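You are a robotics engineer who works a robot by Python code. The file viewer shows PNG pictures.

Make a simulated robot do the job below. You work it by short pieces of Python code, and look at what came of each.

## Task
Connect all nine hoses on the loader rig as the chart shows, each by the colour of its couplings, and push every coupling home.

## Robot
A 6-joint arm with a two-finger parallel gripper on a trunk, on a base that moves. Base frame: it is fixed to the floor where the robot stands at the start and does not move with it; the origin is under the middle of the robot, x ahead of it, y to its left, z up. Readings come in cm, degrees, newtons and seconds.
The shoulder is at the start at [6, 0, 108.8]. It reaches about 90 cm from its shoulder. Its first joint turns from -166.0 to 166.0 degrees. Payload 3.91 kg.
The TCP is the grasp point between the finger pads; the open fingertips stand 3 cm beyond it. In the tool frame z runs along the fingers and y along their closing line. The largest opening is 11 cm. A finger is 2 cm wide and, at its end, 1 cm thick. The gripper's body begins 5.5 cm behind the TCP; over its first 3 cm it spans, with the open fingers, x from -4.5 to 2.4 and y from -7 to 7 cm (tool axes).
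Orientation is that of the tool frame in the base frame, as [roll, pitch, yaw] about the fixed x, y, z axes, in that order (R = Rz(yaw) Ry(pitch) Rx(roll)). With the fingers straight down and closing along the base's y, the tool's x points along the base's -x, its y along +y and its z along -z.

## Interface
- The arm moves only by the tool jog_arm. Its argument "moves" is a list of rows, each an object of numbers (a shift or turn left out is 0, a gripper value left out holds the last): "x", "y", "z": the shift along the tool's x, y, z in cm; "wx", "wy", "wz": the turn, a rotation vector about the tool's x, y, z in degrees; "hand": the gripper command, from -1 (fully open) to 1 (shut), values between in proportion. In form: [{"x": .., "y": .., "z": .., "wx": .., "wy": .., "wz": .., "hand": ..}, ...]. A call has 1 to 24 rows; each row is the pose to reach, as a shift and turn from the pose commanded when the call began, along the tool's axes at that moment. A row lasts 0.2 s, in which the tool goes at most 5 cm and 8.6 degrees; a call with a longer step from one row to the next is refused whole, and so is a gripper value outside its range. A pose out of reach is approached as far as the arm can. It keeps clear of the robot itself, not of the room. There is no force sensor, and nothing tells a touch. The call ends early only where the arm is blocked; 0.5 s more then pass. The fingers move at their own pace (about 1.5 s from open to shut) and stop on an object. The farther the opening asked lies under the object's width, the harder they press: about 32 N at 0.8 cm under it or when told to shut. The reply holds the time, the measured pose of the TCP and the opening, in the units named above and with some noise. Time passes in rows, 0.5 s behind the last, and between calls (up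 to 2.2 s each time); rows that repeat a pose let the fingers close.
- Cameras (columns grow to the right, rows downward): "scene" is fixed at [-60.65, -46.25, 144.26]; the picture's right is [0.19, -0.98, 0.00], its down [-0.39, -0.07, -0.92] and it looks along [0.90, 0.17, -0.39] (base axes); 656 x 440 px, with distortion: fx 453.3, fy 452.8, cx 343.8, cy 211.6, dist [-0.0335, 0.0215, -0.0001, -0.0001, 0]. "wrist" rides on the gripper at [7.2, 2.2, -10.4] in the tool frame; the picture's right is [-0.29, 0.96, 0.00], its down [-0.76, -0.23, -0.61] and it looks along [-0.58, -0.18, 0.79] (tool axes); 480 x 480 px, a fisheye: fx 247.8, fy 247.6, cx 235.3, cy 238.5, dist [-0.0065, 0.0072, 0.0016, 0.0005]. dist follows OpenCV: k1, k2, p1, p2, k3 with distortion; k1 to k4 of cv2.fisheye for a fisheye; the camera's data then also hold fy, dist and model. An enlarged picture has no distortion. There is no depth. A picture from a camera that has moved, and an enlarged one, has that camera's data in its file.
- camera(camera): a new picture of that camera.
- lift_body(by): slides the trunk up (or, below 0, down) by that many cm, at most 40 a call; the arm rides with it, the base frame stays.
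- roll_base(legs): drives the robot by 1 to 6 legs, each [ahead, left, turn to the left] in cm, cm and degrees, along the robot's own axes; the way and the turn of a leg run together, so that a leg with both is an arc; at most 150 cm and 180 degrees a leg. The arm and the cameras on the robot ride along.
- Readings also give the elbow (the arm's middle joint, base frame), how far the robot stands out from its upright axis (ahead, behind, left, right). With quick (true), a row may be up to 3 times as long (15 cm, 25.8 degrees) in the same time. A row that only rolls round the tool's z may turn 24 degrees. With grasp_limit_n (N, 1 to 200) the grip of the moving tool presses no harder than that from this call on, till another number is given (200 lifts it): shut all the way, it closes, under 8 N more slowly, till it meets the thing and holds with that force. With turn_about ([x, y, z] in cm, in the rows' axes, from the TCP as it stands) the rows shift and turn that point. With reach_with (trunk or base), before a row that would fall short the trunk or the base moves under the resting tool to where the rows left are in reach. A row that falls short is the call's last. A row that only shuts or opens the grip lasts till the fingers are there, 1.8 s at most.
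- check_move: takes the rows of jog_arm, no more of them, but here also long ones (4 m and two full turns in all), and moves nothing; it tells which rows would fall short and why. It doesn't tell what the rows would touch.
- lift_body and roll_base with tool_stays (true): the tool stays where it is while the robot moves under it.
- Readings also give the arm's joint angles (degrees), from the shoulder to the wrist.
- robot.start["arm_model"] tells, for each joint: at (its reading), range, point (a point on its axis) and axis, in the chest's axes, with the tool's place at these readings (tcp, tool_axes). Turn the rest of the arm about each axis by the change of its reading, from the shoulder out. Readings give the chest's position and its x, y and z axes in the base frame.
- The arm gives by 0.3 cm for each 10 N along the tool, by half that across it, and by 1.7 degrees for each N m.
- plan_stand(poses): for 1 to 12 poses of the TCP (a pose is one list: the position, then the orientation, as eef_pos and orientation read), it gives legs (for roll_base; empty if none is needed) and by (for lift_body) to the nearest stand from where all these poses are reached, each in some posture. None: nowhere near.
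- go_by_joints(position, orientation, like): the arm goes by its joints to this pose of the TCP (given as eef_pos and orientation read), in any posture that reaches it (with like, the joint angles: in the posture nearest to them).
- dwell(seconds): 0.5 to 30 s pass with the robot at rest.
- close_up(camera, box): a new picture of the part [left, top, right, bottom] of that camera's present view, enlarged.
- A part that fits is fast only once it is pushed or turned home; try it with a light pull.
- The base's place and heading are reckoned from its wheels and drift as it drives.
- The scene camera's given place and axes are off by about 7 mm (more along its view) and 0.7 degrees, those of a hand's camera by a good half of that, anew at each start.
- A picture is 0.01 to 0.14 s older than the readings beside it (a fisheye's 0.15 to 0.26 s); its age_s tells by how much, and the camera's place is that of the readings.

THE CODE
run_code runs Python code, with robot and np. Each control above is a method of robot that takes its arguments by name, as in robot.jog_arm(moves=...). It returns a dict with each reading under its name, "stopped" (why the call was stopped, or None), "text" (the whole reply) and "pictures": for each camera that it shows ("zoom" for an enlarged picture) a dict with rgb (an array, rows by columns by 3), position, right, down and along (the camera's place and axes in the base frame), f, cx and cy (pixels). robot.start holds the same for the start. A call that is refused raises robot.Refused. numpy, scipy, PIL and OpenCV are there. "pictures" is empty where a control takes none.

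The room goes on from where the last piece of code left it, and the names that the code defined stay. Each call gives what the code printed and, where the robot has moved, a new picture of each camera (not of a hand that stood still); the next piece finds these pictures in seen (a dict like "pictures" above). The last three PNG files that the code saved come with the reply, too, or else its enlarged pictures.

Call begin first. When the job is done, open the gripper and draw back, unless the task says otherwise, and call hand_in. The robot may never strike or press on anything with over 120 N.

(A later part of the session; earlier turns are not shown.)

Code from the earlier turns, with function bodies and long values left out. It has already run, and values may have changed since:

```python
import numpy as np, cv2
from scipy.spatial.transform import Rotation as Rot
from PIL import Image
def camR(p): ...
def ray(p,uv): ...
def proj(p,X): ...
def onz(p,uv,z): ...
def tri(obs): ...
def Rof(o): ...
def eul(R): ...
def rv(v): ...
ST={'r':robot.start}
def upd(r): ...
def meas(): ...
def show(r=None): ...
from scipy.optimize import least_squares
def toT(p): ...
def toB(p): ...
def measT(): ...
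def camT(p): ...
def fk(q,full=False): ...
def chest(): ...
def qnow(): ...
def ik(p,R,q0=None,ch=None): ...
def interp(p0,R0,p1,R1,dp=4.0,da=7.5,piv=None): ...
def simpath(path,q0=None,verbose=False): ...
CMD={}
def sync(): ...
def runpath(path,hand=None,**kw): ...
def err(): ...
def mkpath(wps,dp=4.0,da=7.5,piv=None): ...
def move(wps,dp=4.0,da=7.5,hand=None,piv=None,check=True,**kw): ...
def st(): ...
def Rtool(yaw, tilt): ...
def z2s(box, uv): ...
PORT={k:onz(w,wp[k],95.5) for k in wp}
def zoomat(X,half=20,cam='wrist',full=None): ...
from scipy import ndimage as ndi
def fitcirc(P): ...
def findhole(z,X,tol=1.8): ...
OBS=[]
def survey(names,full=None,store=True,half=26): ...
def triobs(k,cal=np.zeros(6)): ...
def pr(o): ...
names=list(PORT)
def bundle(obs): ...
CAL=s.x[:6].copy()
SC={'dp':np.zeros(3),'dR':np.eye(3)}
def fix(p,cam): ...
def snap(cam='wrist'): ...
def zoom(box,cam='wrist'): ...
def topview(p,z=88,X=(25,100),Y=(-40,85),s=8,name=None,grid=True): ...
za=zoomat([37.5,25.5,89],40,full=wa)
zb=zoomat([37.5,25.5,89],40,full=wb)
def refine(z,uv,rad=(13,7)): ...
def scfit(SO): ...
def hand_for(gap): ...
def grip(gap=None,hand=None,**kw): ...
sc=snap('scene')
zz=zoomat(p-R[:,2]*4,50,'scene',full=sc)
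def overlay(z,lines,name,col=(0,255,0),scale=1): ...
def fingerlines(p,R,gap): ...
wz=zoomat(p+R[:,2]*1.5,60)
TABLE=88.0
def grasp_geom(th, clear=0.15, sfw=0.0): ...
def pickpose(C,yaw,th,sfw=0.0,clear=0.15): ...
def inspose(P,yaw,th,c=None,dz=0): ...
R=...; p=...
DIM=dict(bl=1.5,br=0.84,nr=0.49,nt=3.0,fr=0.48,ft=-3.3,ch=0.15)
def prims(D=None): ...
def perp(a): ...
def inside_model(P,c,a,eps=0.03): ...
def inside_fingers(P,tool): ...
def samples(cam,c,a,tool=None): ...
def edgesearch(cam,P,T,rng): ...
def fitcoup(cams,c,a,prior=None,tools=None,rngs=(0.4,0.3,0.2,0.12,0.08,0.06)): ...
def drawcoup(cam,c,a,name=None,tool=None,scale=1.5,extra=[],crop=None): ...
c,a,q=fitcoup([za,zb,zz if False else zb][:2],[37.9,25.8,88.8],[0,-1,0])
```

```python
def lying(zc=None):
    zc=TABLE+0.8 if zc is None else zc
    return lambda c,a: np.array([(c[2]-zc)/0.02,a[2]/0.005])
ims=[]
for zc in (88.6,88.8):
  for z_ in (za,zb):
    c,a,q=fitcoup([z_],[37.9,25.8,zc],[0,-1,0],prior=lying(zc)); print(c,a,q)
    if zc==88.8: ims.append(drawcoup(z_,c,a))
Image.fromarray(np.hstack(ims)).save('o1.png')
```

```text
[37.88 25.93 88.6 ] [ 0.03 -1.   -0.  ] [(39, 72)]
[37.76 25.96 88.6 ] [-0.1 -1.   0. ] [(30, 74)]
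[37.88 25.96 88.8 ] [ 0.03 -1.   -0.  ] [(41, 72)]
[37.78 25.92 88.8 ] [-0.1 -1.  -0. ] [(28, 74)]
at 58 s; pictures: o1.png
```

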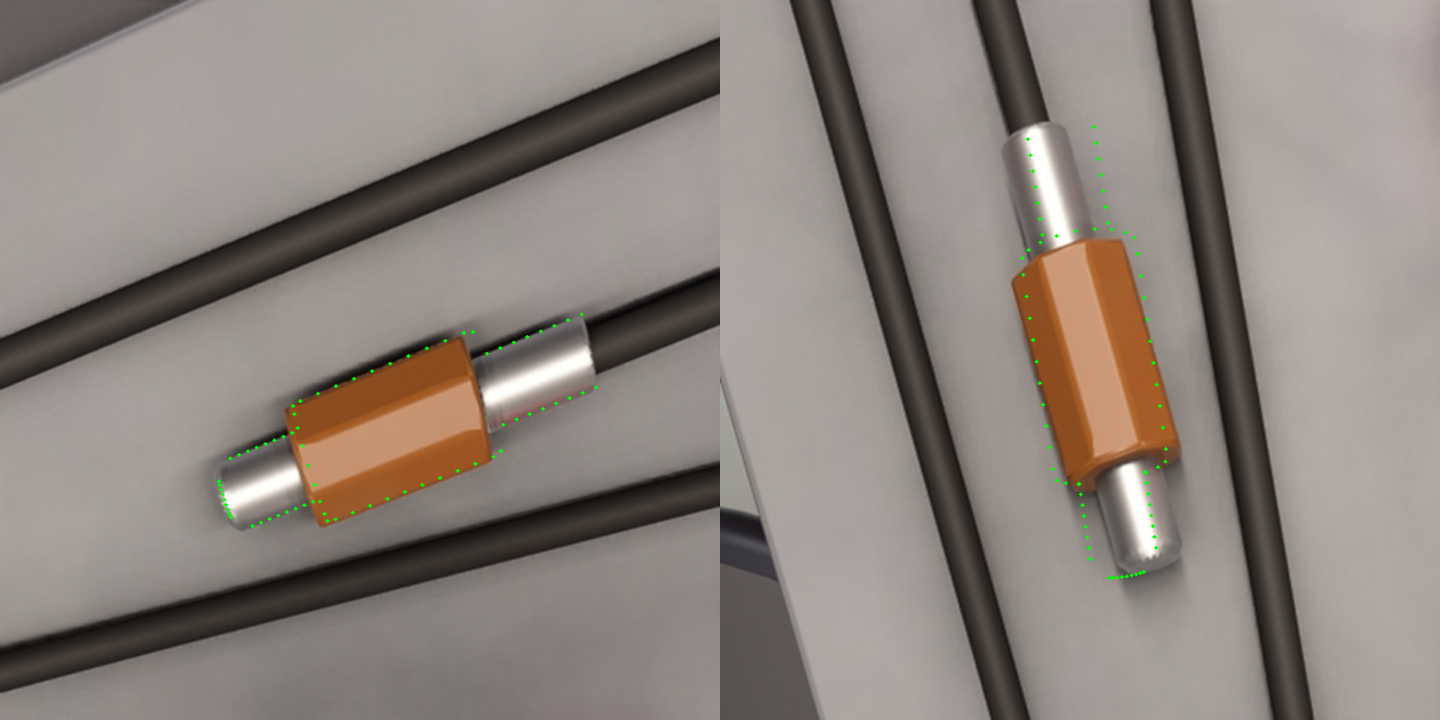

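```python
def cmask(cam,col):
    im=cv2.GaussianBlur(cam['rgb'],(0,0),0.8); hsv=cv2.cvtColor(im,cv2.COLOR_RGB2HSV_FULL).astype(float)
    H=hsv[...,0]*360/256;S=hsv[...,1]/255;V=hsv[...,2]/255
    def hd(h): return np.abs((H-h+180)%360-180)
    m={'brown':(hd(24)<14)&(S>0.3)&(V>0.15),'orange':(hd(28)<14)&(S>0.3)&(V>0.3),'yellow':(hd(50)<14)&(S>0.28)&(V>0.3),
       'red':(hd(0)<14)&(S>0.32)&(V>0.2),'pink':(hd(342)<20)&(S>0.16)&(V>0.35),'purple':(hd(282)<25)&(S>0.22)&(V>0.15),
       'blue':(hd(218)<20)&(S>0.28)&(V>0.2),'green':(hd(125)<30)&(S>0.25)&(V>0.15),'white':(V>0.78)&(S<0.2)}[col]
    return m
def ring(c,a,s,r,n=24,e1=None,ph0=0):
    if e1 is None: e1,e2=perp(a)
    else:
        e1=e1-(e1@a)*a;e1=e1/np.linalg.norm(e1);e2=np.cross(a,e1)
    ph=np.radians(ph0)+np.arange(n)*2*np.pi/n
    return c+a*s+r*(np.cos(ph)[:,None]*e1+np.sin(ph)[:,None]*e2)
def hull2(uv):
    i=cv2.convexHull(uv.astype(np.float32),returnPoints=False)[:,0];return uv[i]
def sdist(H,P):
    A=H;B=np.roll(H,-1,0);E=B-A;L=np.linalg.norm(E,axis=1);k=L>1e-6;A,E,L=A[k],E[k],L[k]
    N=np.c_[E[:,1],-E[:,0]]/L[:,None]
    if ((H.mean(0)-A[0])@N[0])>0:N=-N
    return ((P[:,None]-A[None])*N[None]).sum(2).max(1)
AF=0.8
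def bodypts(c,a,e1,roll=0):
    R_=AF/np.cos(np.pi/8);bl=DIM['bl']
    return np.vstack([ring(c,a,s,r,8,e1,22.5+roll) for s,r in((-bl,R_-0.08),(-bl+0.08,R_),(bl-0.08,R_),(bl,R_-0.08))])
def metalhulls(cam,c,a):
    D=DIM
    return [hull2(proj(cam,np.vstack([ring(c,a,D['bl'],D['nr']),ring(c,a,D['nt']-D['ch'],D['nr']),ring(c,a,D['nt'],D['nr']-D['ch'])]))),
            hull2(proj(cam,np.vstack([ring(c,a,-D['bl'],D['fr']),ring(c,a,D['ft'],D['fr'])])))]
def fingerhulls(cam,tool):
    p,R,gap=tool;out=[]
    for sy in(-1,1):
        for z0,z1,t,wd in((0.7,3.0,1.05,1.0),(-4.5,0.8,1.7,1.15)):
            P=np.array([[x,sy*(gap/2+y),z] for x in(-wd,wd) for y in(0,t) for z in(z0,z1)])@R.T+p
            out.append(hull2(proj(cam,P)))
    return out
def blob(cam,col,c,rad=2.5):
    m=cmask(cam,col);sc_=cam['f']/((c-cam['position'])@cam['along']);k=max(3,int(0.15*sc_)|1)
    m=cv2.morphologyEx(m.astype(np.uint8),cv2.MORPH_CLOSE,np.ones((k,k),np.uint8))
    if col=='white':
        k=max(3,int(0.7*sc_)|1); m=cv2.morphologyEx(m,cv2.MORPH_OPEN,cv2.getStructuringElement(cv2.MORPH_ELLIPSE,(k,k)))
    lab,n=ndi.label(m);uv=proj(cam,c);best=None
    for i in range(1,n+1):
        yy,xx=np.nonzero(lab==i)
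        if len(yy)<0.4*sc_**2: continue
        d=np.hypot(xx.mean()-uv[0],yy.mean()-uv[1])/sc_
        if d<rad and(best is None or d<best[0]): best=(d,i,np.array([xx.mean(),yy.mean()]))
    if best is None: return None,None,sc_
    cs,_=cv2.findContours((lab==best[1]).astype(np.uint8),cv2.RETR_EXTERNAL,cv2.CHAIN_APPROX_NONE)
    return max(cs,key=len)[:,0].astype(float),best[2],sc_
def fitbody(cams,col,c,a,prior=None,tools=None,e1=(0,0,1.),rad=2.5,recenter=True):
    c=np.array(c,float);a=np.array(a,float);a/=np.linalg.norm(a);e1=np.array(e1,float)
    bl=[blob(cam,col,c,rad) for cam in cams]
    if all(b[0] is None for b in bl): raise RuntimeError('no blob')
    if recenter:
        ob=[(cam,b[1]) for cam,b in zip(cams,bl) if b[0] is not None]
        c=onz(ob[0][0],ob[0][1],c[2]) if len(ob)==1 else tri(ob)[0]
    c0,a0=c.copy(),a.copy()
    for it,fs in enumerate((0.2,0.06,0.03)):
        data=[]
        for i,(cam,(P,_,sc_)) in enumerate(zip(cams,bl)):
            if P is None: continue
            P=P[::max(1,len(P)//120)];keep=np.ones(len(P),bool)
            hs=metalhulls(cam,c,a) if it else []
            if tools and tools[i] is not None: hs=hs+fingerhulls(cam,tools[i])
            for h in hs: keep&=sdist(h,P)>0.08*sc_
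            if keep.sum()>5: data.append((cam,P[keep],sc_))
        u1,u2=perp(a)
        def mk(x):
            aa=a+u1*x[3]+u2*x[4];return c+x[:3],aa/np.linalg.norm(aa)
        def f(x):
            cc,aa=mk(x);res=[]
            for cam,P,sc_ in data:
                r_=(sdist(hull2(proj(cam,bodypts(cc,aa,e1))),P)+0.5)/sc_
                res.append(np.sign(r_)*np.sqrt(np.log1p((r_/fs)**2))*fs/0.05)
            res+=[(cc-c0)/3,(aa-a0)/2]
            if prior: res.append(prior(cc,aa))
            return np.concatenate(res)
        s=least_squares(f,np.zeros(5),diff_step=None,max_nfev=40); c,a=mk(s.x)
    q=[round(float(np.median(np.abs(sdist(hull2(proj(cam,bodypts(c,a,e1))),P)+0.5))/sc_),3) for cam,P,sc_ in data]
    return c,a,q
def drawc(cam,c,a,e1=(0,0,1.),scale=1.5,extra=[],crop=None,name=None):
    im=overlay(cam,extra,None,scale=scale,col=(0,255,255))
    for h in [hull2(proj(cam,bodypts(c,a,np.array(e1,float))))]+metalhulls(cam,c,a):
        cv2.polylines(im,[np.round(((h+0.5)*scale-0.5)*16).astype(np.int32)],True,(0,255,0),1,cv2.LINE_AA,4)
    if crop:
        uv=(proj(cam,c)*scale).astype(int);h=crop//2;uv=np.clip(uv,0,[im.shape[1],im.shape[0]])
        im=np.pad(im,((h,h),(h,h),(0,0)))[uv[1]:uv[1]+2*h,uv[0]:uv[0]+2*h]
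    if name: Image.fromarray(im).save(name)
    return im
ims=[]
for z_ in (za,zb):
    c,a,q=fitbody([z_],'brown',[37.9,25.8,88.8],[0,-1,0],prior=lying()); print(c,a,q); ims.append(drawc(z_,c,a))
    print('free z',fitbody([z_],'brown',[37.9,25.8,88.8],[0,-1,0],prior=lambda c,a:np.array([a[2]/0.01])))
print(fitbody([za,zb,zz][:2],'brown',[37.9,25.8,88.8],[0,-1,0]))
Image.fromarray(np.hstack(ims)).save('o1.png')
```

```text
[37.84 25.79 88.8 ] [ 0.03 -1.    0.  ] [0.028]
free z (array([37.8 , 25.91, 90.88]), array([ 0.03, -1.  ,  0.  ]), [0.007])
[37.79 25.82 88.81] [-0.01 -1.   -0.  ] [0.045]
free z (array([37.91, 25.22, 90.47]), array([ 0.03, -1.  ,  0.  ]), [0.009])
(array([37.85, 25.75, 89.91]), array([ 0.03, -1.  ,  0.07]), [0.041, 0.026])
at 58 s; pictures: o1.png
```

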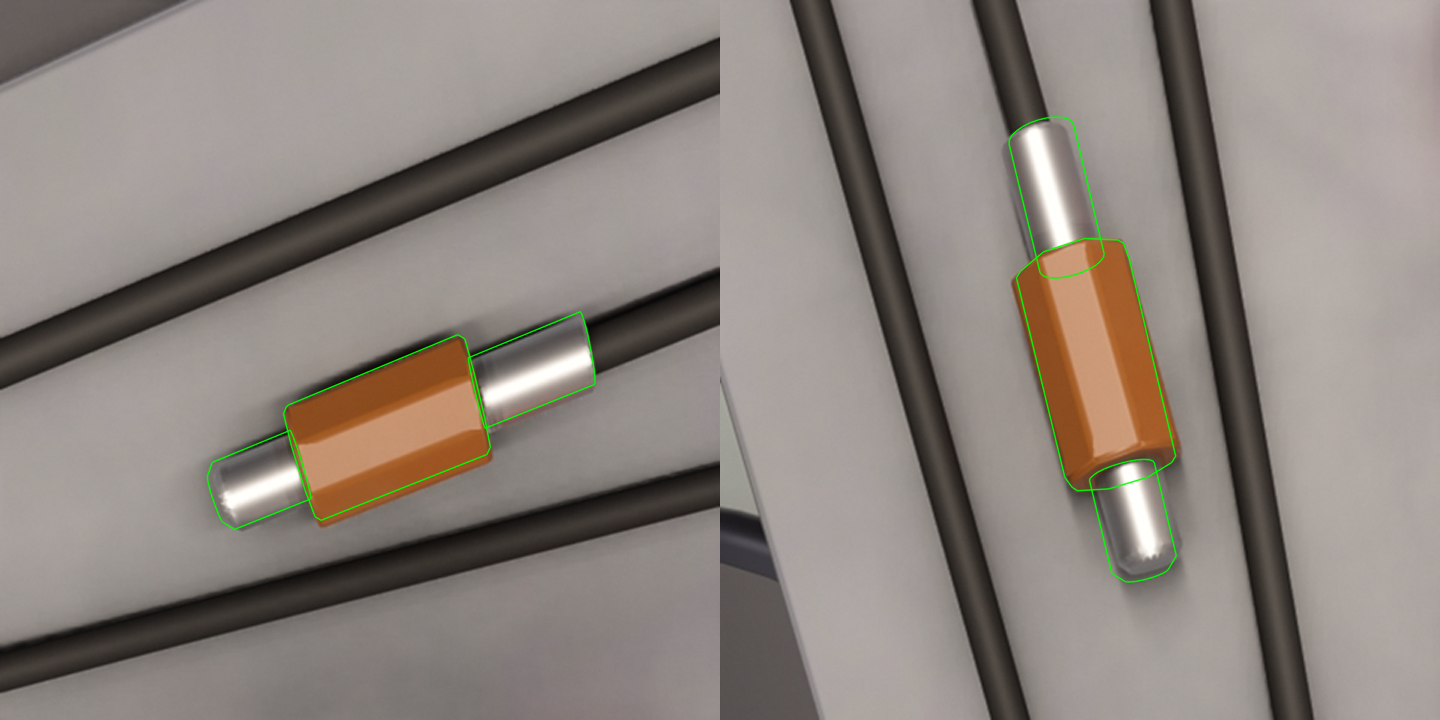

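```python
zs_=zoomat([37.9,25.8,88.8],37,'scene')
for af in (0.8,0.85,0.875,0.9,0.925):
    for bl in (1.45,1.5):
        AF=af;DIM['bl']=bl
        print(af,bl,fitbody([za,zb],'brown',[37.9,25.8,88.8],[0,-1,0]),fitbody([za,zb,zs_],'brown',[37.9,25.8,88.8],[0,-1,0]))
```

```text
0.8 1.45 (array([37.86, 25.78, 90.11]), array([ 0.03, -1.  ,  0.07]), [0.02, 0.021]) (array([37.83, 25.85, 88.84]), array([ 0.04, -1.  , -0.01]), [0.104, 0.05, 0.051])
0.8 1.5 (array([37.85, 25.75, 89.91]), array([ 0.03, -1.  ,  0.07]), [0.041, 0.026]) (array([37.83, 25.8 , 88.84]), array([ 0.03, -1.  , -0.01]), [0.025, 0.025, 0.081])
0.85 1.45 (array([37.86, 25.77, 89.59]), array([ 0.03, -0.99,  0.1 ]), [0.011, 0.032]) (array([37.79, 25.85, 88.79]), array([ 0.03, -1.  , -0.02]), [0.116, 0.01, 0.023])
0.85 1.5 (array([37.86, 25.74, 89.55]), array([ 0.03, -1.  ,  0.07]), [0.012, 0.03]) (array([37.79, 25.81, 88.79]), array([ 0.03, -1.  , -0.02]), [0.114, 0.008, 0.028])
0.875 1.45 (array([37.86, 25.73, 89.24]), array([ 0.03, -1.  ,  0.09]), [0.037, 0.037]) (array([37.8 , 25.84, 88.77]), array([ 0.03, -1.  , -0.01]), [0.114, 0.021, 0.022])
0.875 1.5 (array([37.86, 25.75, 89.24]), array([ 0.03, -1.  ,  0.07]), [0.023, 0.055]) (array([37.8 , 25.81, 88.77]), array([ 0.03, -1.  , -0.01]), [0.107, 0.019, 0.024])
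0.9 1.45 (array([37.85, 25.75, 89.01]), array([ 0.03, -1.  ,  0.03]), [0.042, 0.02]) (array([37.83, 25.84, 88.73]), array([ 0.03, -1.  ,  0.  ]), [0.07, 0.036, 0.031])
0.9 1.5 (array([37.85, 25.77, 88.96]), array([ 0.03, -1.  ,  0.05]), [0.013, 0.024]) (array([37.84, 25.8 , 88.73]), array([ 0.04, -1.  , -0.  ]), [0.042, 0.031, 0.036])
0.925 1.45 (array([37.85, 25.83, 88.73]), array([ 0.03, -1.  , -0.09]), [0.044, 0.037]) (array([37.85, 25.83, 88.73]), array([ 0.03, -1.  ,  0.03]), [0.055, 0.025, 0.051])
0.925 1.5 (array([37.85, 25.81, 88.7 ]), array([ 0.03, -1.  , -0.07]), [0.016, 0.036]) (array([37.85, 25.79, 88.72]), array([ 0.03, -1.  ,  0.03]), [0.018, 0.039, 0.049])
at 58 s; pictures: 227_zoom.png
```

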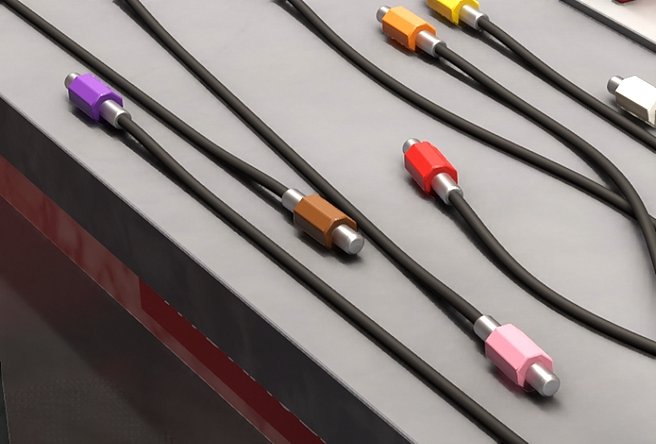

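```python
AF=0.89;DIM.update(bl=1.48,nt=2.95,nr=0.5,fr=0.5,ft=-3.28);TABLE=87.87;TH=50
def lying(zc=None):
    zc=TABLE+AF if zc is None else zc
    return lambda c,a: np.array([(c[2]-zc)/0.02,a[2]/0.005])
def grasp_geom(th,clear=0.2,sfw=0.4):
    t=np.radians(th); a=np.array([np.cos(t),0,np.sin(t)]); up=np.array([np.sin(t),0,-np.cos(t)])
    corner=np.array([-1,0,3.0]); h=AF-clear
    mid=0.5*(h*np.tan(np.pi/2-t)-h*np.tan(t))
    return corner+up*h+a*(mid+sfw),a
def pickpose(C,yaw,th=None,sfw=0.4,clear=0.2):
    th=TH if th is None else th
    R=Rtool(yaw+180,-th); c,a=grasp_geom(th,clear,sfw)
    return np.array(C,float)-R@c,R
def settle(t=0.6): upd(robot.dwell(seconds=t))
def tool():
    p,R=measT(); return p,R,ST['r']['finger_gap']
def yawof(a): return float(np.degrees(np.arctan2(a[1],a[0])))
def dirof(y): return np.array([np.cos(np.radians(y)),np.sin(np.radians(y)),0])
def locate(col,C,yaw,half=45,name='o1.png',zc=None,rad=3):
    z=zoomat(C,half); c,a,q=fitbody([z],col,[C[0],C[1],zc or TABLE+AF],dirof(yaw),prior=lying(zc),tools=[tool()],rad=rad)
    drawc(z,c,a,name=name); print(col,'at',c,'yaw',round(yawof(a),1),q); return c,yawof(a)
print(grasp_geom(50))
C=np.array([35.3,-8.5,TABLE+AF]);yaw=-90
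p,R=pickpose(C,yaw)
move([(p+[2,3,12],R),(p+[0,1.5,5],R)],hand=hand_for(4)); settle(); st()
C,yaw=locate('purple',C,yaw)
```

```text
(array([-0.29,  0.  ,  2.77]), array([0.64, 0.  , 0.77]))
T pos [35.48 -5.02 95.91] err [0.18 0.05 0.15] [ 0.3 -0.  -0.1] gap 3.96 q [ 16.6  34.8 118.4 -82.   47.8 -35.7] chest [ -0.06  18.89 108.84] t 62.8
purple at [35.65 -8.16 88.75] yaw -88.2 [0.027]
at 63 s; pictures: scene, wrist, o1.png
```

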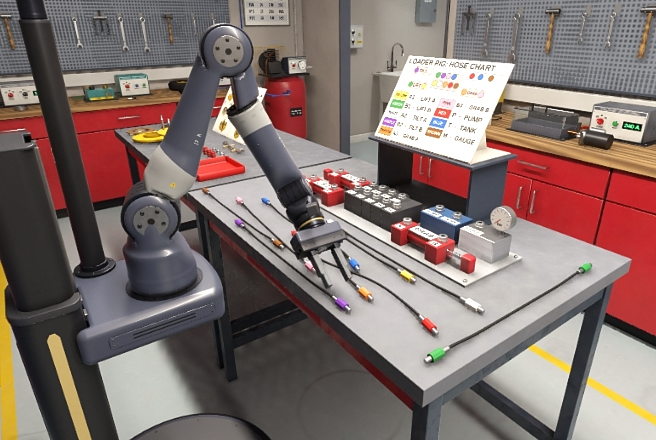

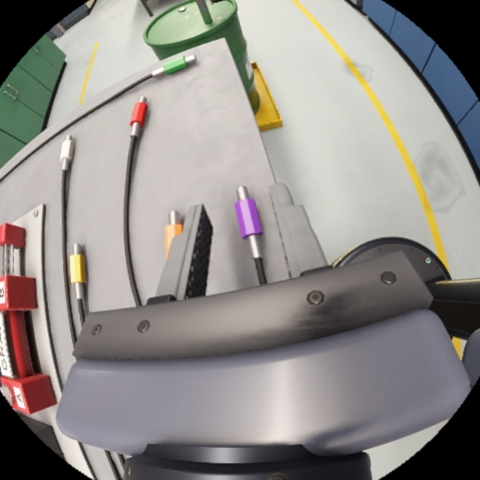

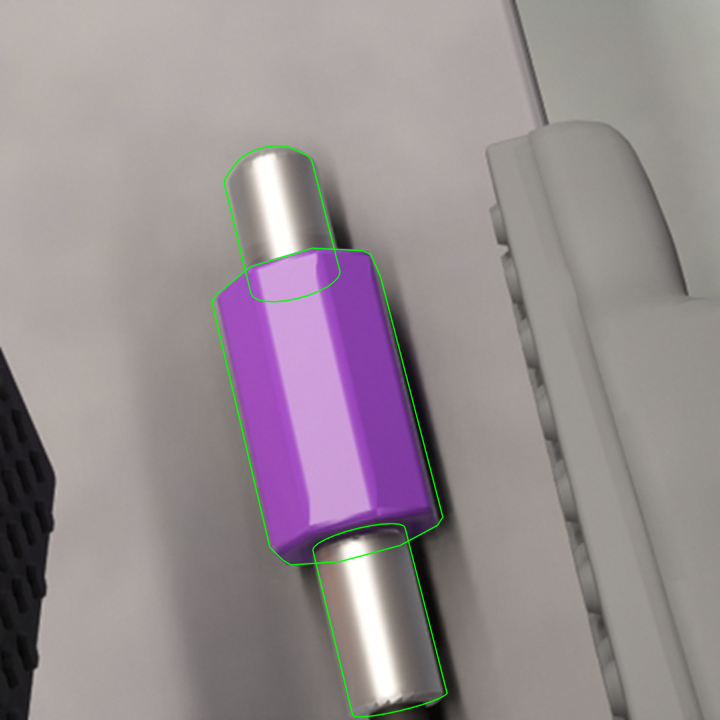

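```python
def servo(p,R=None,n=3,tol=0.03,**kw):
    R=CMD['R'] if R is None else R; p=np.array(p,float)
    for i in range(n):
        sync(); d=np.linalg.norm(CMD['p']-p); an=np.degrees(Rot.from_matrix(CMD['R'].T@R).magnitude())
        if d<tol and an<0.2: break
        r=runpath(interp(CMD['p'],CMD['R'],p,R,1.5,5)+[(p,R)],**kw)
        if r['stopped']: return r
    CMD['p'],CMD['R']=p,R
p,R=pickpose(C,yaw)
move([(p+[0,0,0.8],R)],dp=2,hand=hand_for(3.4)); servo(p+[0,0,0.8],R); st()
zs=zoomat(C+[0,2,1],37,'scene'); zw=zoomat(C,45)
c,a,q=fitbody([zw],'purple',C,dirof(yaw),prior=lying(),tools=[tool()]);print(c,a,q)
print(fitbody([zw],'purple',C,dirof(yaw),prior=lambda c,a:np.array([a[2]/0.005]),tools=[tool()]))
drawc(zs,c,a,extra=fingerlines(*tool()),name='o1.png',scale=3,crop=700);drawc(zw,c,a,extra=fingerlines(*tool()),name='o2.png');
```

```text
T pos [35.55 -6.1  91.71] err [-0.04  0.13  0.15] [ 0.09  0.26 -0.11] gap 3.37 q [ 18.7  42.7 118.1 -92.5  46.1 -25.8] chest [ -0.05  18.88 108.84] t 65.6
[35.41 -7.94 88.75] [ 0.02 -1.   -0.  ] [0.021]
(array([35.48, -8.02, 88.36]), array([ 0.02, -1.  , -0.  ]), [0.009])
at 66 s; pictures: scene, wrist, o1.png, o2.png
```

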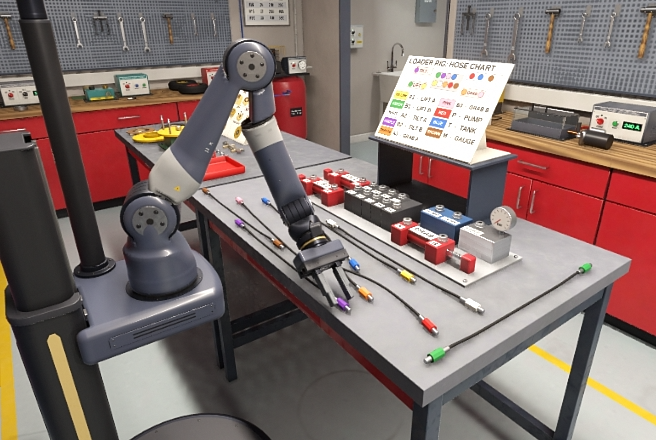

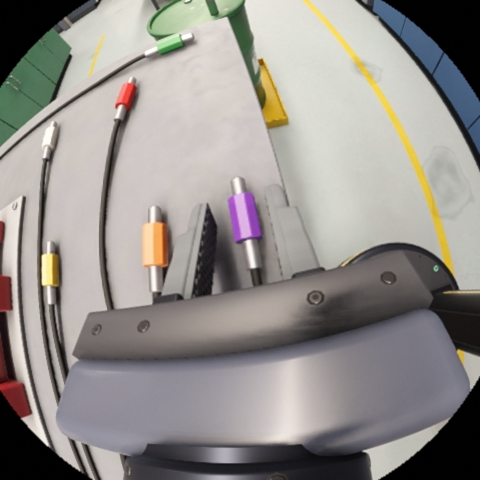

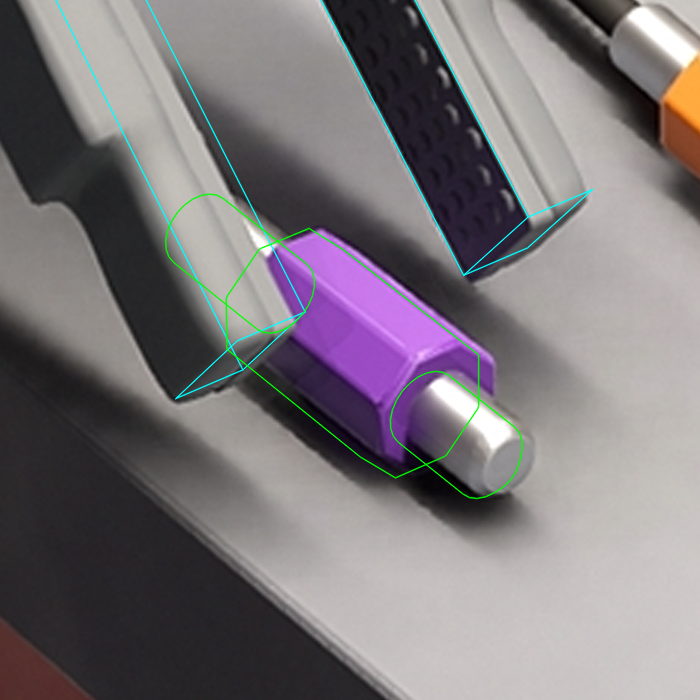

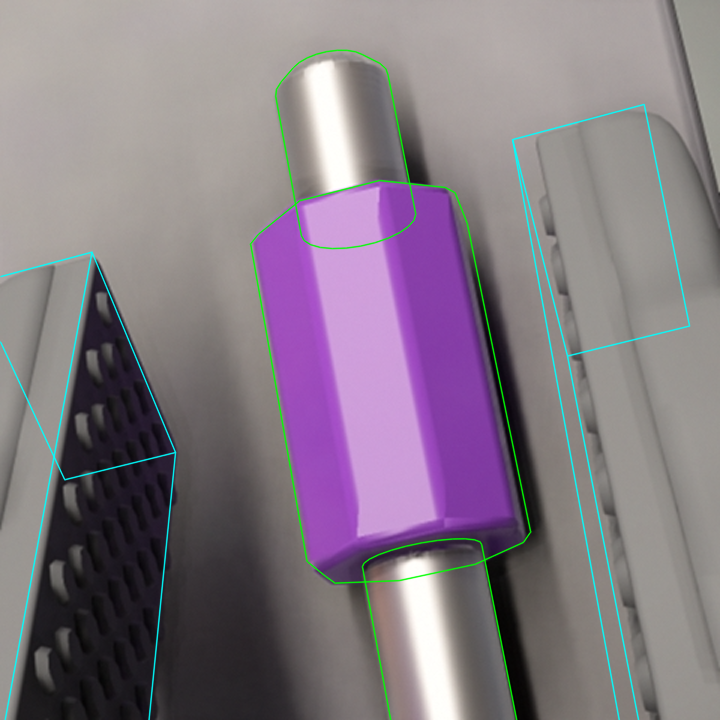

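```python
sync()
p0=CMD['p'].copy()
for d in ([0,0,0],[0,0,0.1],[0,0,0.2],[0,0,0.3],[0,0,0.4],[0,0,0.3],[0,0,0.2],[0,0,0.1],[0,0,0],[0.1,0,0],[0.2,0,0],[0.3,0,0],[0.2,0,0],[0.1,0,0],[0,0,0]):
    runpath([(p0+d,CMD['R'])]); a1=measT()[0]-p0; settle(0.5); p_,R_=measT()
    z=zoomat(C,45); c,a,q=fitbody([z],'purple',C,dirof(yaw),prior=lying(),tools=[tool()])
    print(d,a1,p_-p0,err()[1],'coupling',c,ST['r']['finger_gap'],R_.T@(z['position']-p_))
```

```text
[0, 0, 0] [ 0.01 -0.01  0.  ] [ 0.01 -0.01  0.  ] [0. 0. 0.] coupling [35.53 -8.06 88.75] 3.37 [  7.58   2.08 -10.17]
[0, 0, 0.1] [ 0.01 -0.01 -0.01] [ 0.01 -0.01  0.  ] [0. 0. 0.] coupling [35.51 -8.06 88.76] 3.37 [  7.58   2.08 -10.17]
[0, 0, 0.2] [ 0.   -0.16  0.08] [ 0.01 -0.16  0.08] [-0.1 -0.   0.1] coupling [35.52 -7.99 88.75] 3.37 [  7.48   2.01 -10.22]
[0, 0, 0.3] [ 0.01 -0.04  0.09] [ 0.01 -0.04  0.09] [0.1 0.  0.1] coupling [35.62 -8.13 88.76] 3.37 [  7.67   1.94 -10.23]
[0, 0, 0.4] [-0.01 -0.17  0.34] [-0.01 -0.17  0.33] [0.1 0.  0.1] coupling [35.59 -8.06 88.76] 3.37 [  7.58   1.98 -10.34]
[0, 0, 0.3] [ 0.14 -0.09  0.1 ] [ 0.14 -0.09  0.11] [0.1 0.  0.1] coupling [35.61 -8.2  88.75] 3.37 [  7.77   2.06 -10.22]
[0, 0, 0.2] [-0.18 -0.02 -0.06] [-0.17 -0.02 -0.05] [0.1 0.  0.1] coupling [35.54 -8.19 88.76] 3.37 [  7.77   1.82 -10.22]
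[0, 0, 0.1] [ 0.13 -0.18 -0.04] [ 0.13 -0.18 -0.02] [0.1 0.  0.1] coupling [35.56 -8.13 88.75] 3.37 [  7.49   2.12 -10.15]
[0, 0, 0] [ 0.14 -0.19 -0.02] [ 0.14 -0.19 -0.02] [0.1 0.  0.1] coupling [35.53 -8.13 88.75] 3.37 [  7.49   2.13 -10.17]
[0.1, 0, 0] [ 0.13 -0.18 -0.02] [ 0.13 -0.18 -0.02] [0.1 0.  0.1] coupling [35.54 -8.13 88.75] 3.37 [  7.49   2.12 -10.15]
[0.2, 0, 0] [ 0.3  -0.01  0.01] [ 0.3  -0.01  0.01] [0.1 0.  0.2] coupling [35.46 -8.13 88.75] 3.37 [  7.54   2.24 -10.11]
[0.3, 0, 0] [ 0.33 -0.19 -0.1 ] [ 0.32 -0.19 -0.1 ] [0.1  0.07 0.02] coupling [35.51 -8.14 88.75] 3.37 [  7.57   2.13 -10.35]
[0.2, 0, 0] [ 0.31 -0.19 -0.1 ] [ 0.32 -0.19 -0.1 ] [0.1  0.07 0.02] coupling [35.52 -8.14 88.75] 3.37 [  7.57   2.13 -10.35]
[0.1, 0, 0] [ 0.13 -0.26 -0.07] [ 0.15 -0.26 -0.07] [0.1  0.07 0.02] coupling [35.59 -8.21 88.75] 3.37 [  7.65   2.06 -10.21]
[0, 0, 0] [-0.02 -0.16 -0.16] [ 0.11 -0.19  0.04] [-0.   0.   0.1] coupling [35.52 -8.13 88.75] 3.37 [  7.62   2.21 -10.31]
at 80 s; pictures: scene, wrist, 293_zoom.png, 297_zoom.png, 301_zoom.png
```

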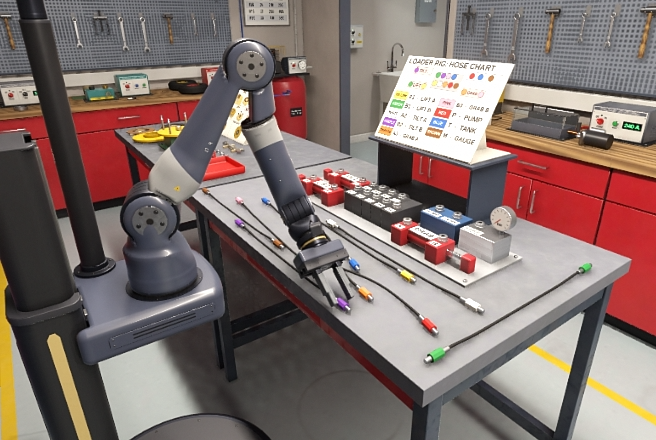

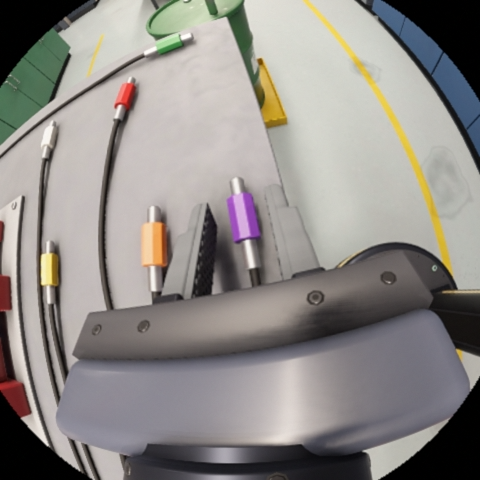

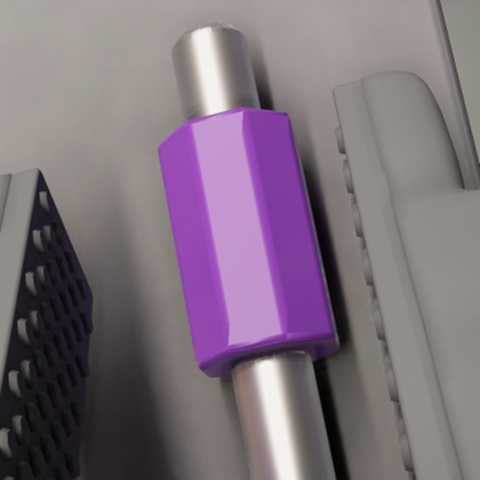

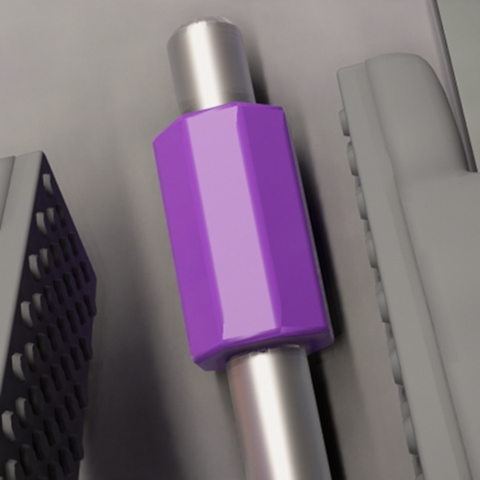

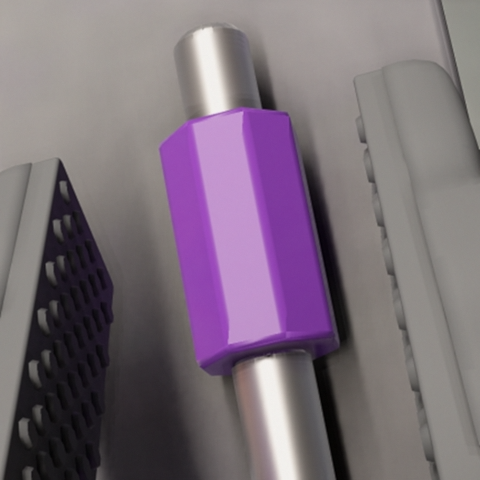

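```python
# camera in tool frame from all survey observations
seenp=set();Lp=[];LR=[]
for o in OBS:
    key=tuple(np.round(o['tp'],2))
    if key in seenp: continue
    seenp.add(key);Lp.append(o['tR'].T@(o['pos']-o['tp']));LR.append(o['tR'].T@o['R'])
print(np.mean(Lp,0),np.std(Lp,0))
Rn=Rot.from_matrix(np.array(LR)).mean(); print(np.degrees((Rot.from_matrix(np.array(LR))*Rn.inv()).as_rotvec()).std(0)); Rn=Rn.as_matrix()
CN=np.array([7.2,2.2,-10.4])
CP=CN+Rn@CAL[:3]; CR=Rn@rv(CAL[3:]); print(CP)
FIL=dict(n=0,last=None)
def sync():
    CMD['p'],CMD['R']=measT();FIL['n']=1;FIL['last']=CMD['p'].copy()
def filt(K=0.25):
    p,R=measT()
    if FIL['last'] is not None and np.linalg.norm(p-FIL['last'])<0.04: return
    FIL['last']=p;FIL['n']+=1;k=max(K,1/FIL['n'])
    CMD['p']=CMD['p']+k*(p-CMD['p']); CMD['R']=R
def tool():
    return CMD['p'].copy(),measT()[1],ST['r']['finger_gap']
def fix(p,cam):
    q=camT(p); R=camR(q)
    if cam=='wrist':
        tp,tR,_=tool(); q['rawpos']=q['position']+R@CAL[:3]; q['position']=tp+tR@CP; R=tR@CR; q['tool']=tool()
    else:
        q['position']=q['position']+SC['dp']; R=SC['dR']@R; q['tool']=tool()
    q['right'],q['down'],q['along']=R[:,0],R[:,1],R[:,2]
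    return q
def mv(wps,flt=True,**kw):
    r=move(wps,**kw)
    if flt and not r['stopped']: filt()
    return r
CMD['p']=CMD['p']+[0.03,-0.12,-0.06];FIL['n']=10
C,yaw=locate('purple',C,yaw)
p,R=pickpose(C,yaw)
mv([(p,R)],dp=0.5); st()
C2,yaw2=locate('purple',C,yaw)
zs=zoomat(C+[0,2,1],37,'scene')
drawc(zs,C2,dirof(yaw2),extra=fingerlines(*tool()),name='o2.png',scale=3,crop=700);
```

```text
[  7.19   2.22 -10.48] [0.11 0.06 0.07]
[0.07 0.09 0.05]
[  7.54   2.09 -10.15]
purple at [35.48 -8.05 88.75] yaw -88.8 [0.02]
T pos [35.53 -6.14 90.62] err [ 0.07 -0.01 -0.1 ] [0. 0. 0.] gap 3.37 q [ 18.5  44.6 117.9 -94.   46.5 -22.8] chest [ -0.05  18.88 108.84] t 80.6
purple at [35.44 -8.05 88.75] yaw -89.0 [0.019]
at 81 s; pictures: scene, wrist, o1.png, o2.png
```

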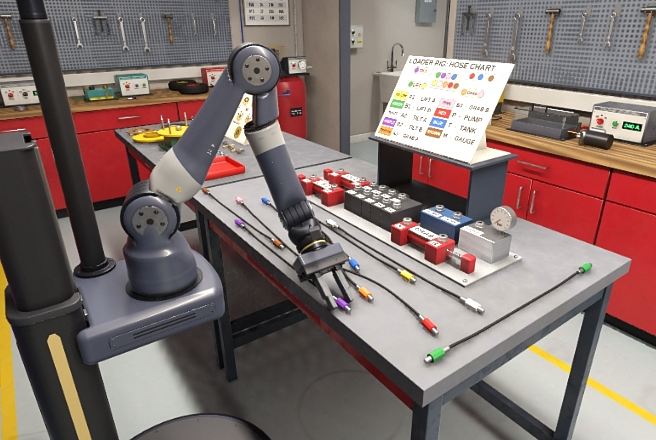

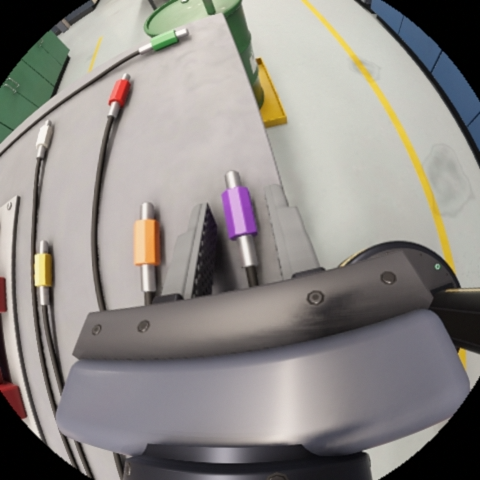

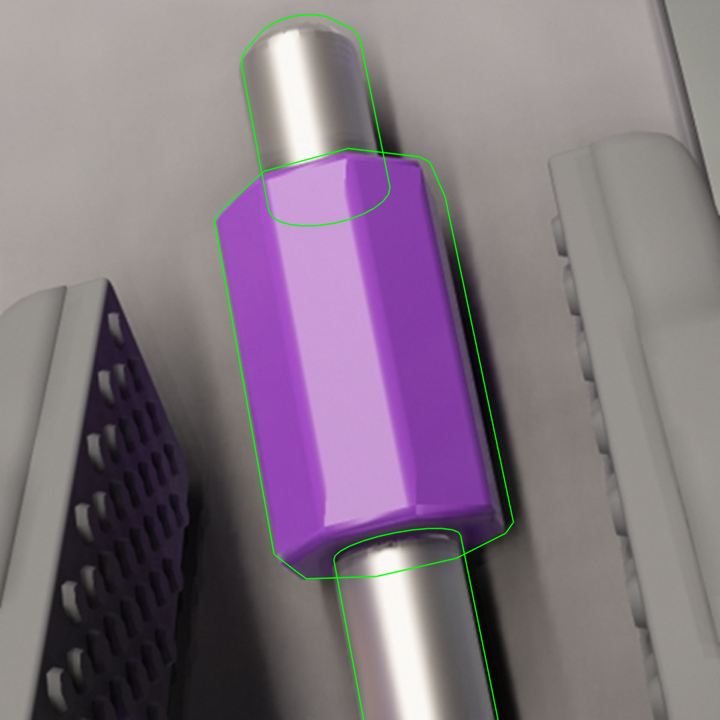

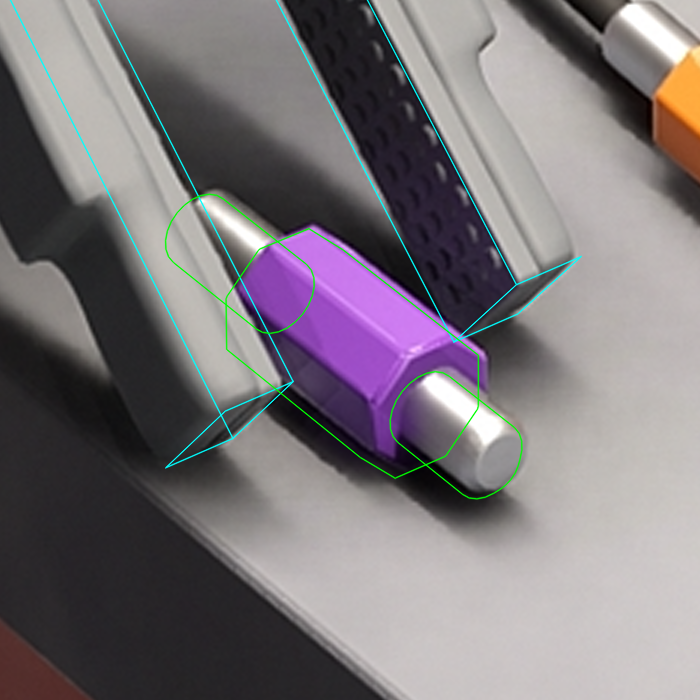

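```python
r=grip(hand=1); settle(0.5); st()
z0=zoomat(C,45)
mv([(CMD['p']+[0,0,3],None)],dp=1.5); st()
Ch=C2+[0,0,3]
z1=zoomat(Ch,45); zs=zoomat(Ch+[0,2,1],37,'scene')
Image.fromarray(np.hstack([z0['rgb'],z1['rgb']])).save('o1.png')
drawc(zs,Ch,dirof(yaw2),extra=fingerlines(*tool()),name='o2.png',scale=3,crop=700);
```

```text
T pos [35.49 -6.17 90.66] err [ 0.02 -0.04 -0.06] [ 0.3   0.01 -0.2 ] gap 1.57 q [ 18.7  44.3 118.  -94.   46.2 -22.9] chest [ -0.05  18.88 108.84] t 81.8
T pos [35.49 -6.24 93.69] err [ 0.02 -0.09 -0.02] [0. 0. 0.] gap 1.57 q [ 18.7  38.6 118.7 -89.1  46.  -29.9] chest [ -0.06  18.88 108.84] t 82.7
at 83 s; pictures: scene, wrist, o1.png, o2.png
```

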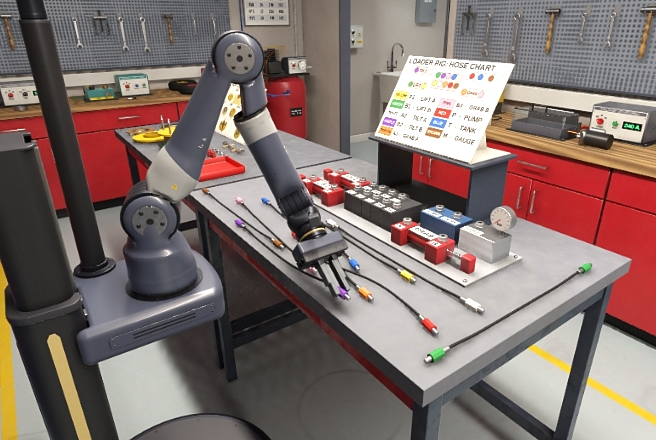

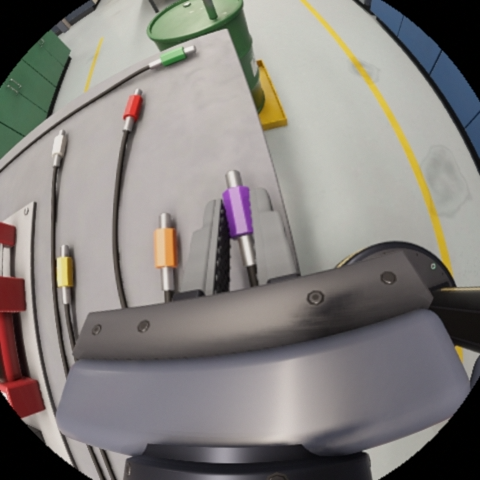

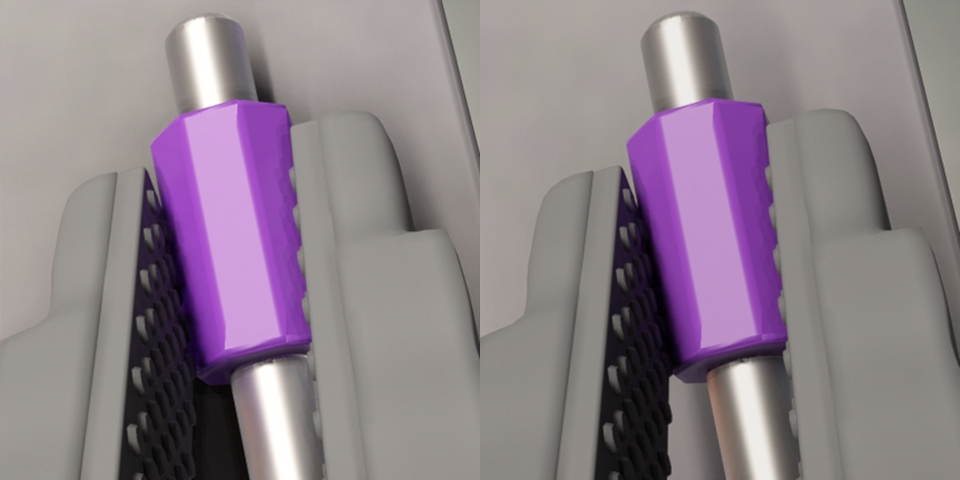

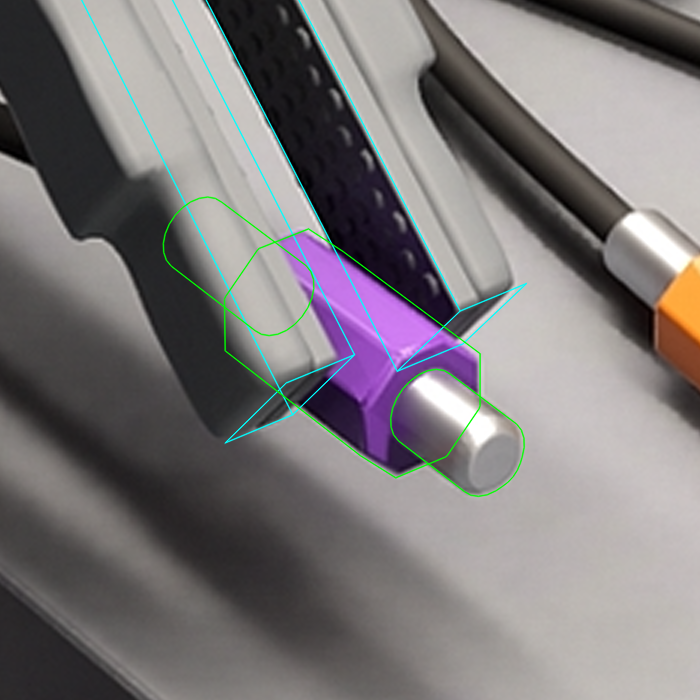

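```python
HC,HA=grasp_geom(TH)
def cpose(C,yaw,tilt):
    R=Rtool(yaw,tilt); return np.array(C,float)-R@HC,R
wps=[cpose((40,0,100),90,-25),cpose((50,8,103),60,20)]
print(simpath(mkpath(wps))[2][::3])
mv(wps,dp=2.5,da=6); st()
zs=zoom([180,120,460,330],'scene')
```

```text
[[ 17.17  32.51 116.56 -73.82  43.27 -45.25]
 [ 15.77  21.07 106.   -31.91  50.54 -85.15]
 [ 19.29  23.35  96.75  -9.35  56.33 -92.46]
 [ 22.79  26.52  90.01  10.05  61.49 -94.45]]
T pos [ 49.29   6.9  105.53] err [-0.07 -0.03  0.02] [0. 0. 0.] gap 1.57 q [ 25.   28.6  87.2  22.1  63.9 -94.4] chest [ -0.06  18.88 108.84] t 86.0
at 86 s; pictures: scene, wrist, 322_zoom.png
```

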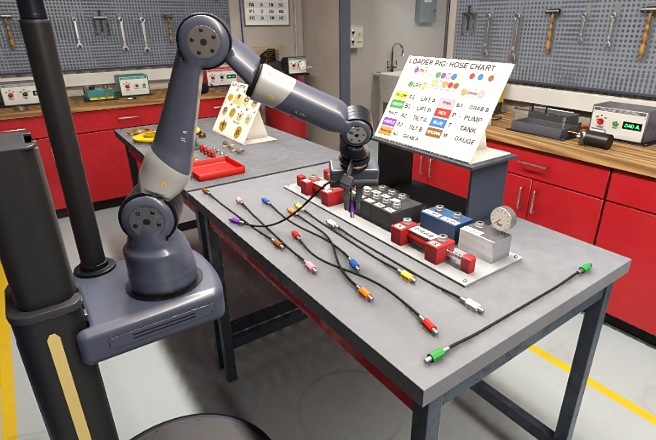

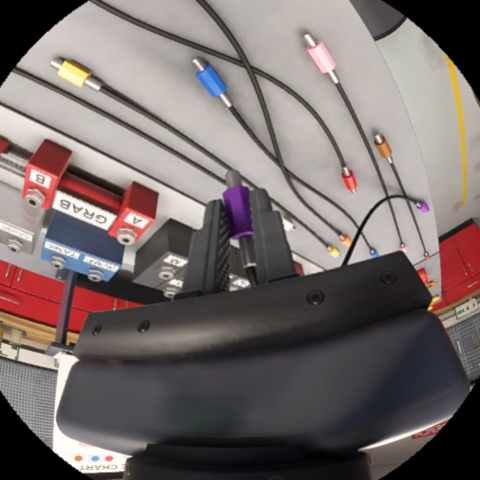

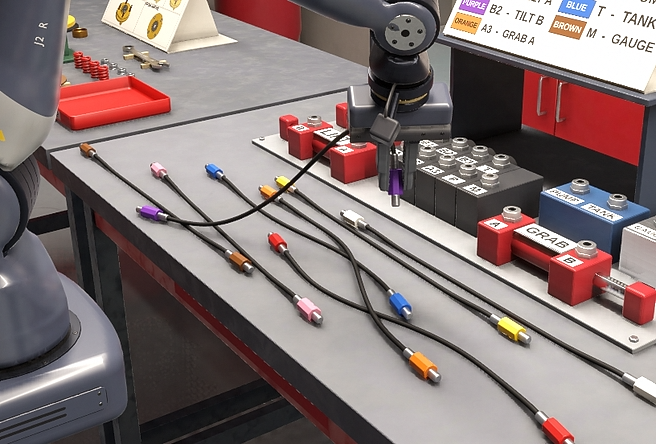

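```python
P=PORT['B2']
wps=[cpose((62,17,104),25,40),cpose(P+[-2,0,7.5],0,40),cpose(P+[0,0,5.0],0,40)]
print(simpath(mkpath(wps))[2][::3])
mv(wps,dp=2.5,da=6); settle(); st()
zs=zoom([200,100,480,310],'scene')
Cc=CMD['p']+CMD['R']@HC; aa=measT()[1]@HA
zs2=zoomat(Cc-[0,0,2],37,'scene'); zw=zoomat(Cc-[0,0,2],60)
def portring(P,r=0.52): 
    x=ring(P,np.array([0,0,1.]),0,r,32); return np.vstack([x,x[:1]])
Image.fromarray(zs['rgb']).save('o0.png')
drawc(zs2,Cc,aa,e1=CMD['R'][:,1],extra=fingerlines(*tool())+[portring(P)],name='o1.png',scale=3,crop=800)
drawc(zw,Cc,aa,e1=CMD['R'][:,1],extra=fingerlines(*tool())+[portring(P)],name='o2.png');
```

```text
[[ 23.07  28.8   87.76  25.92  59.7  -89.68]
 [ 16.91  29.42  89.9   37.33  44.63 -76.94]
 [  6.34  32.87  87.12  36.79  27.81 -53.83]
 [ -6.94  43.31  69.51  -3.54  27.21   5.01]]
T pos [ 76.22  29.29 103.63] err [ 0.18 -0.13  0.23] [ 0.08 -0.   -0.14] gap 1.57 q [ -9.7  52.6  56.6 -12.4  31.9  18.9] chest [  0.08  19.13 108.77] t 91.3
at 91 s; pictures: scene, wrist, o0.png, o1.png, o2.png
```

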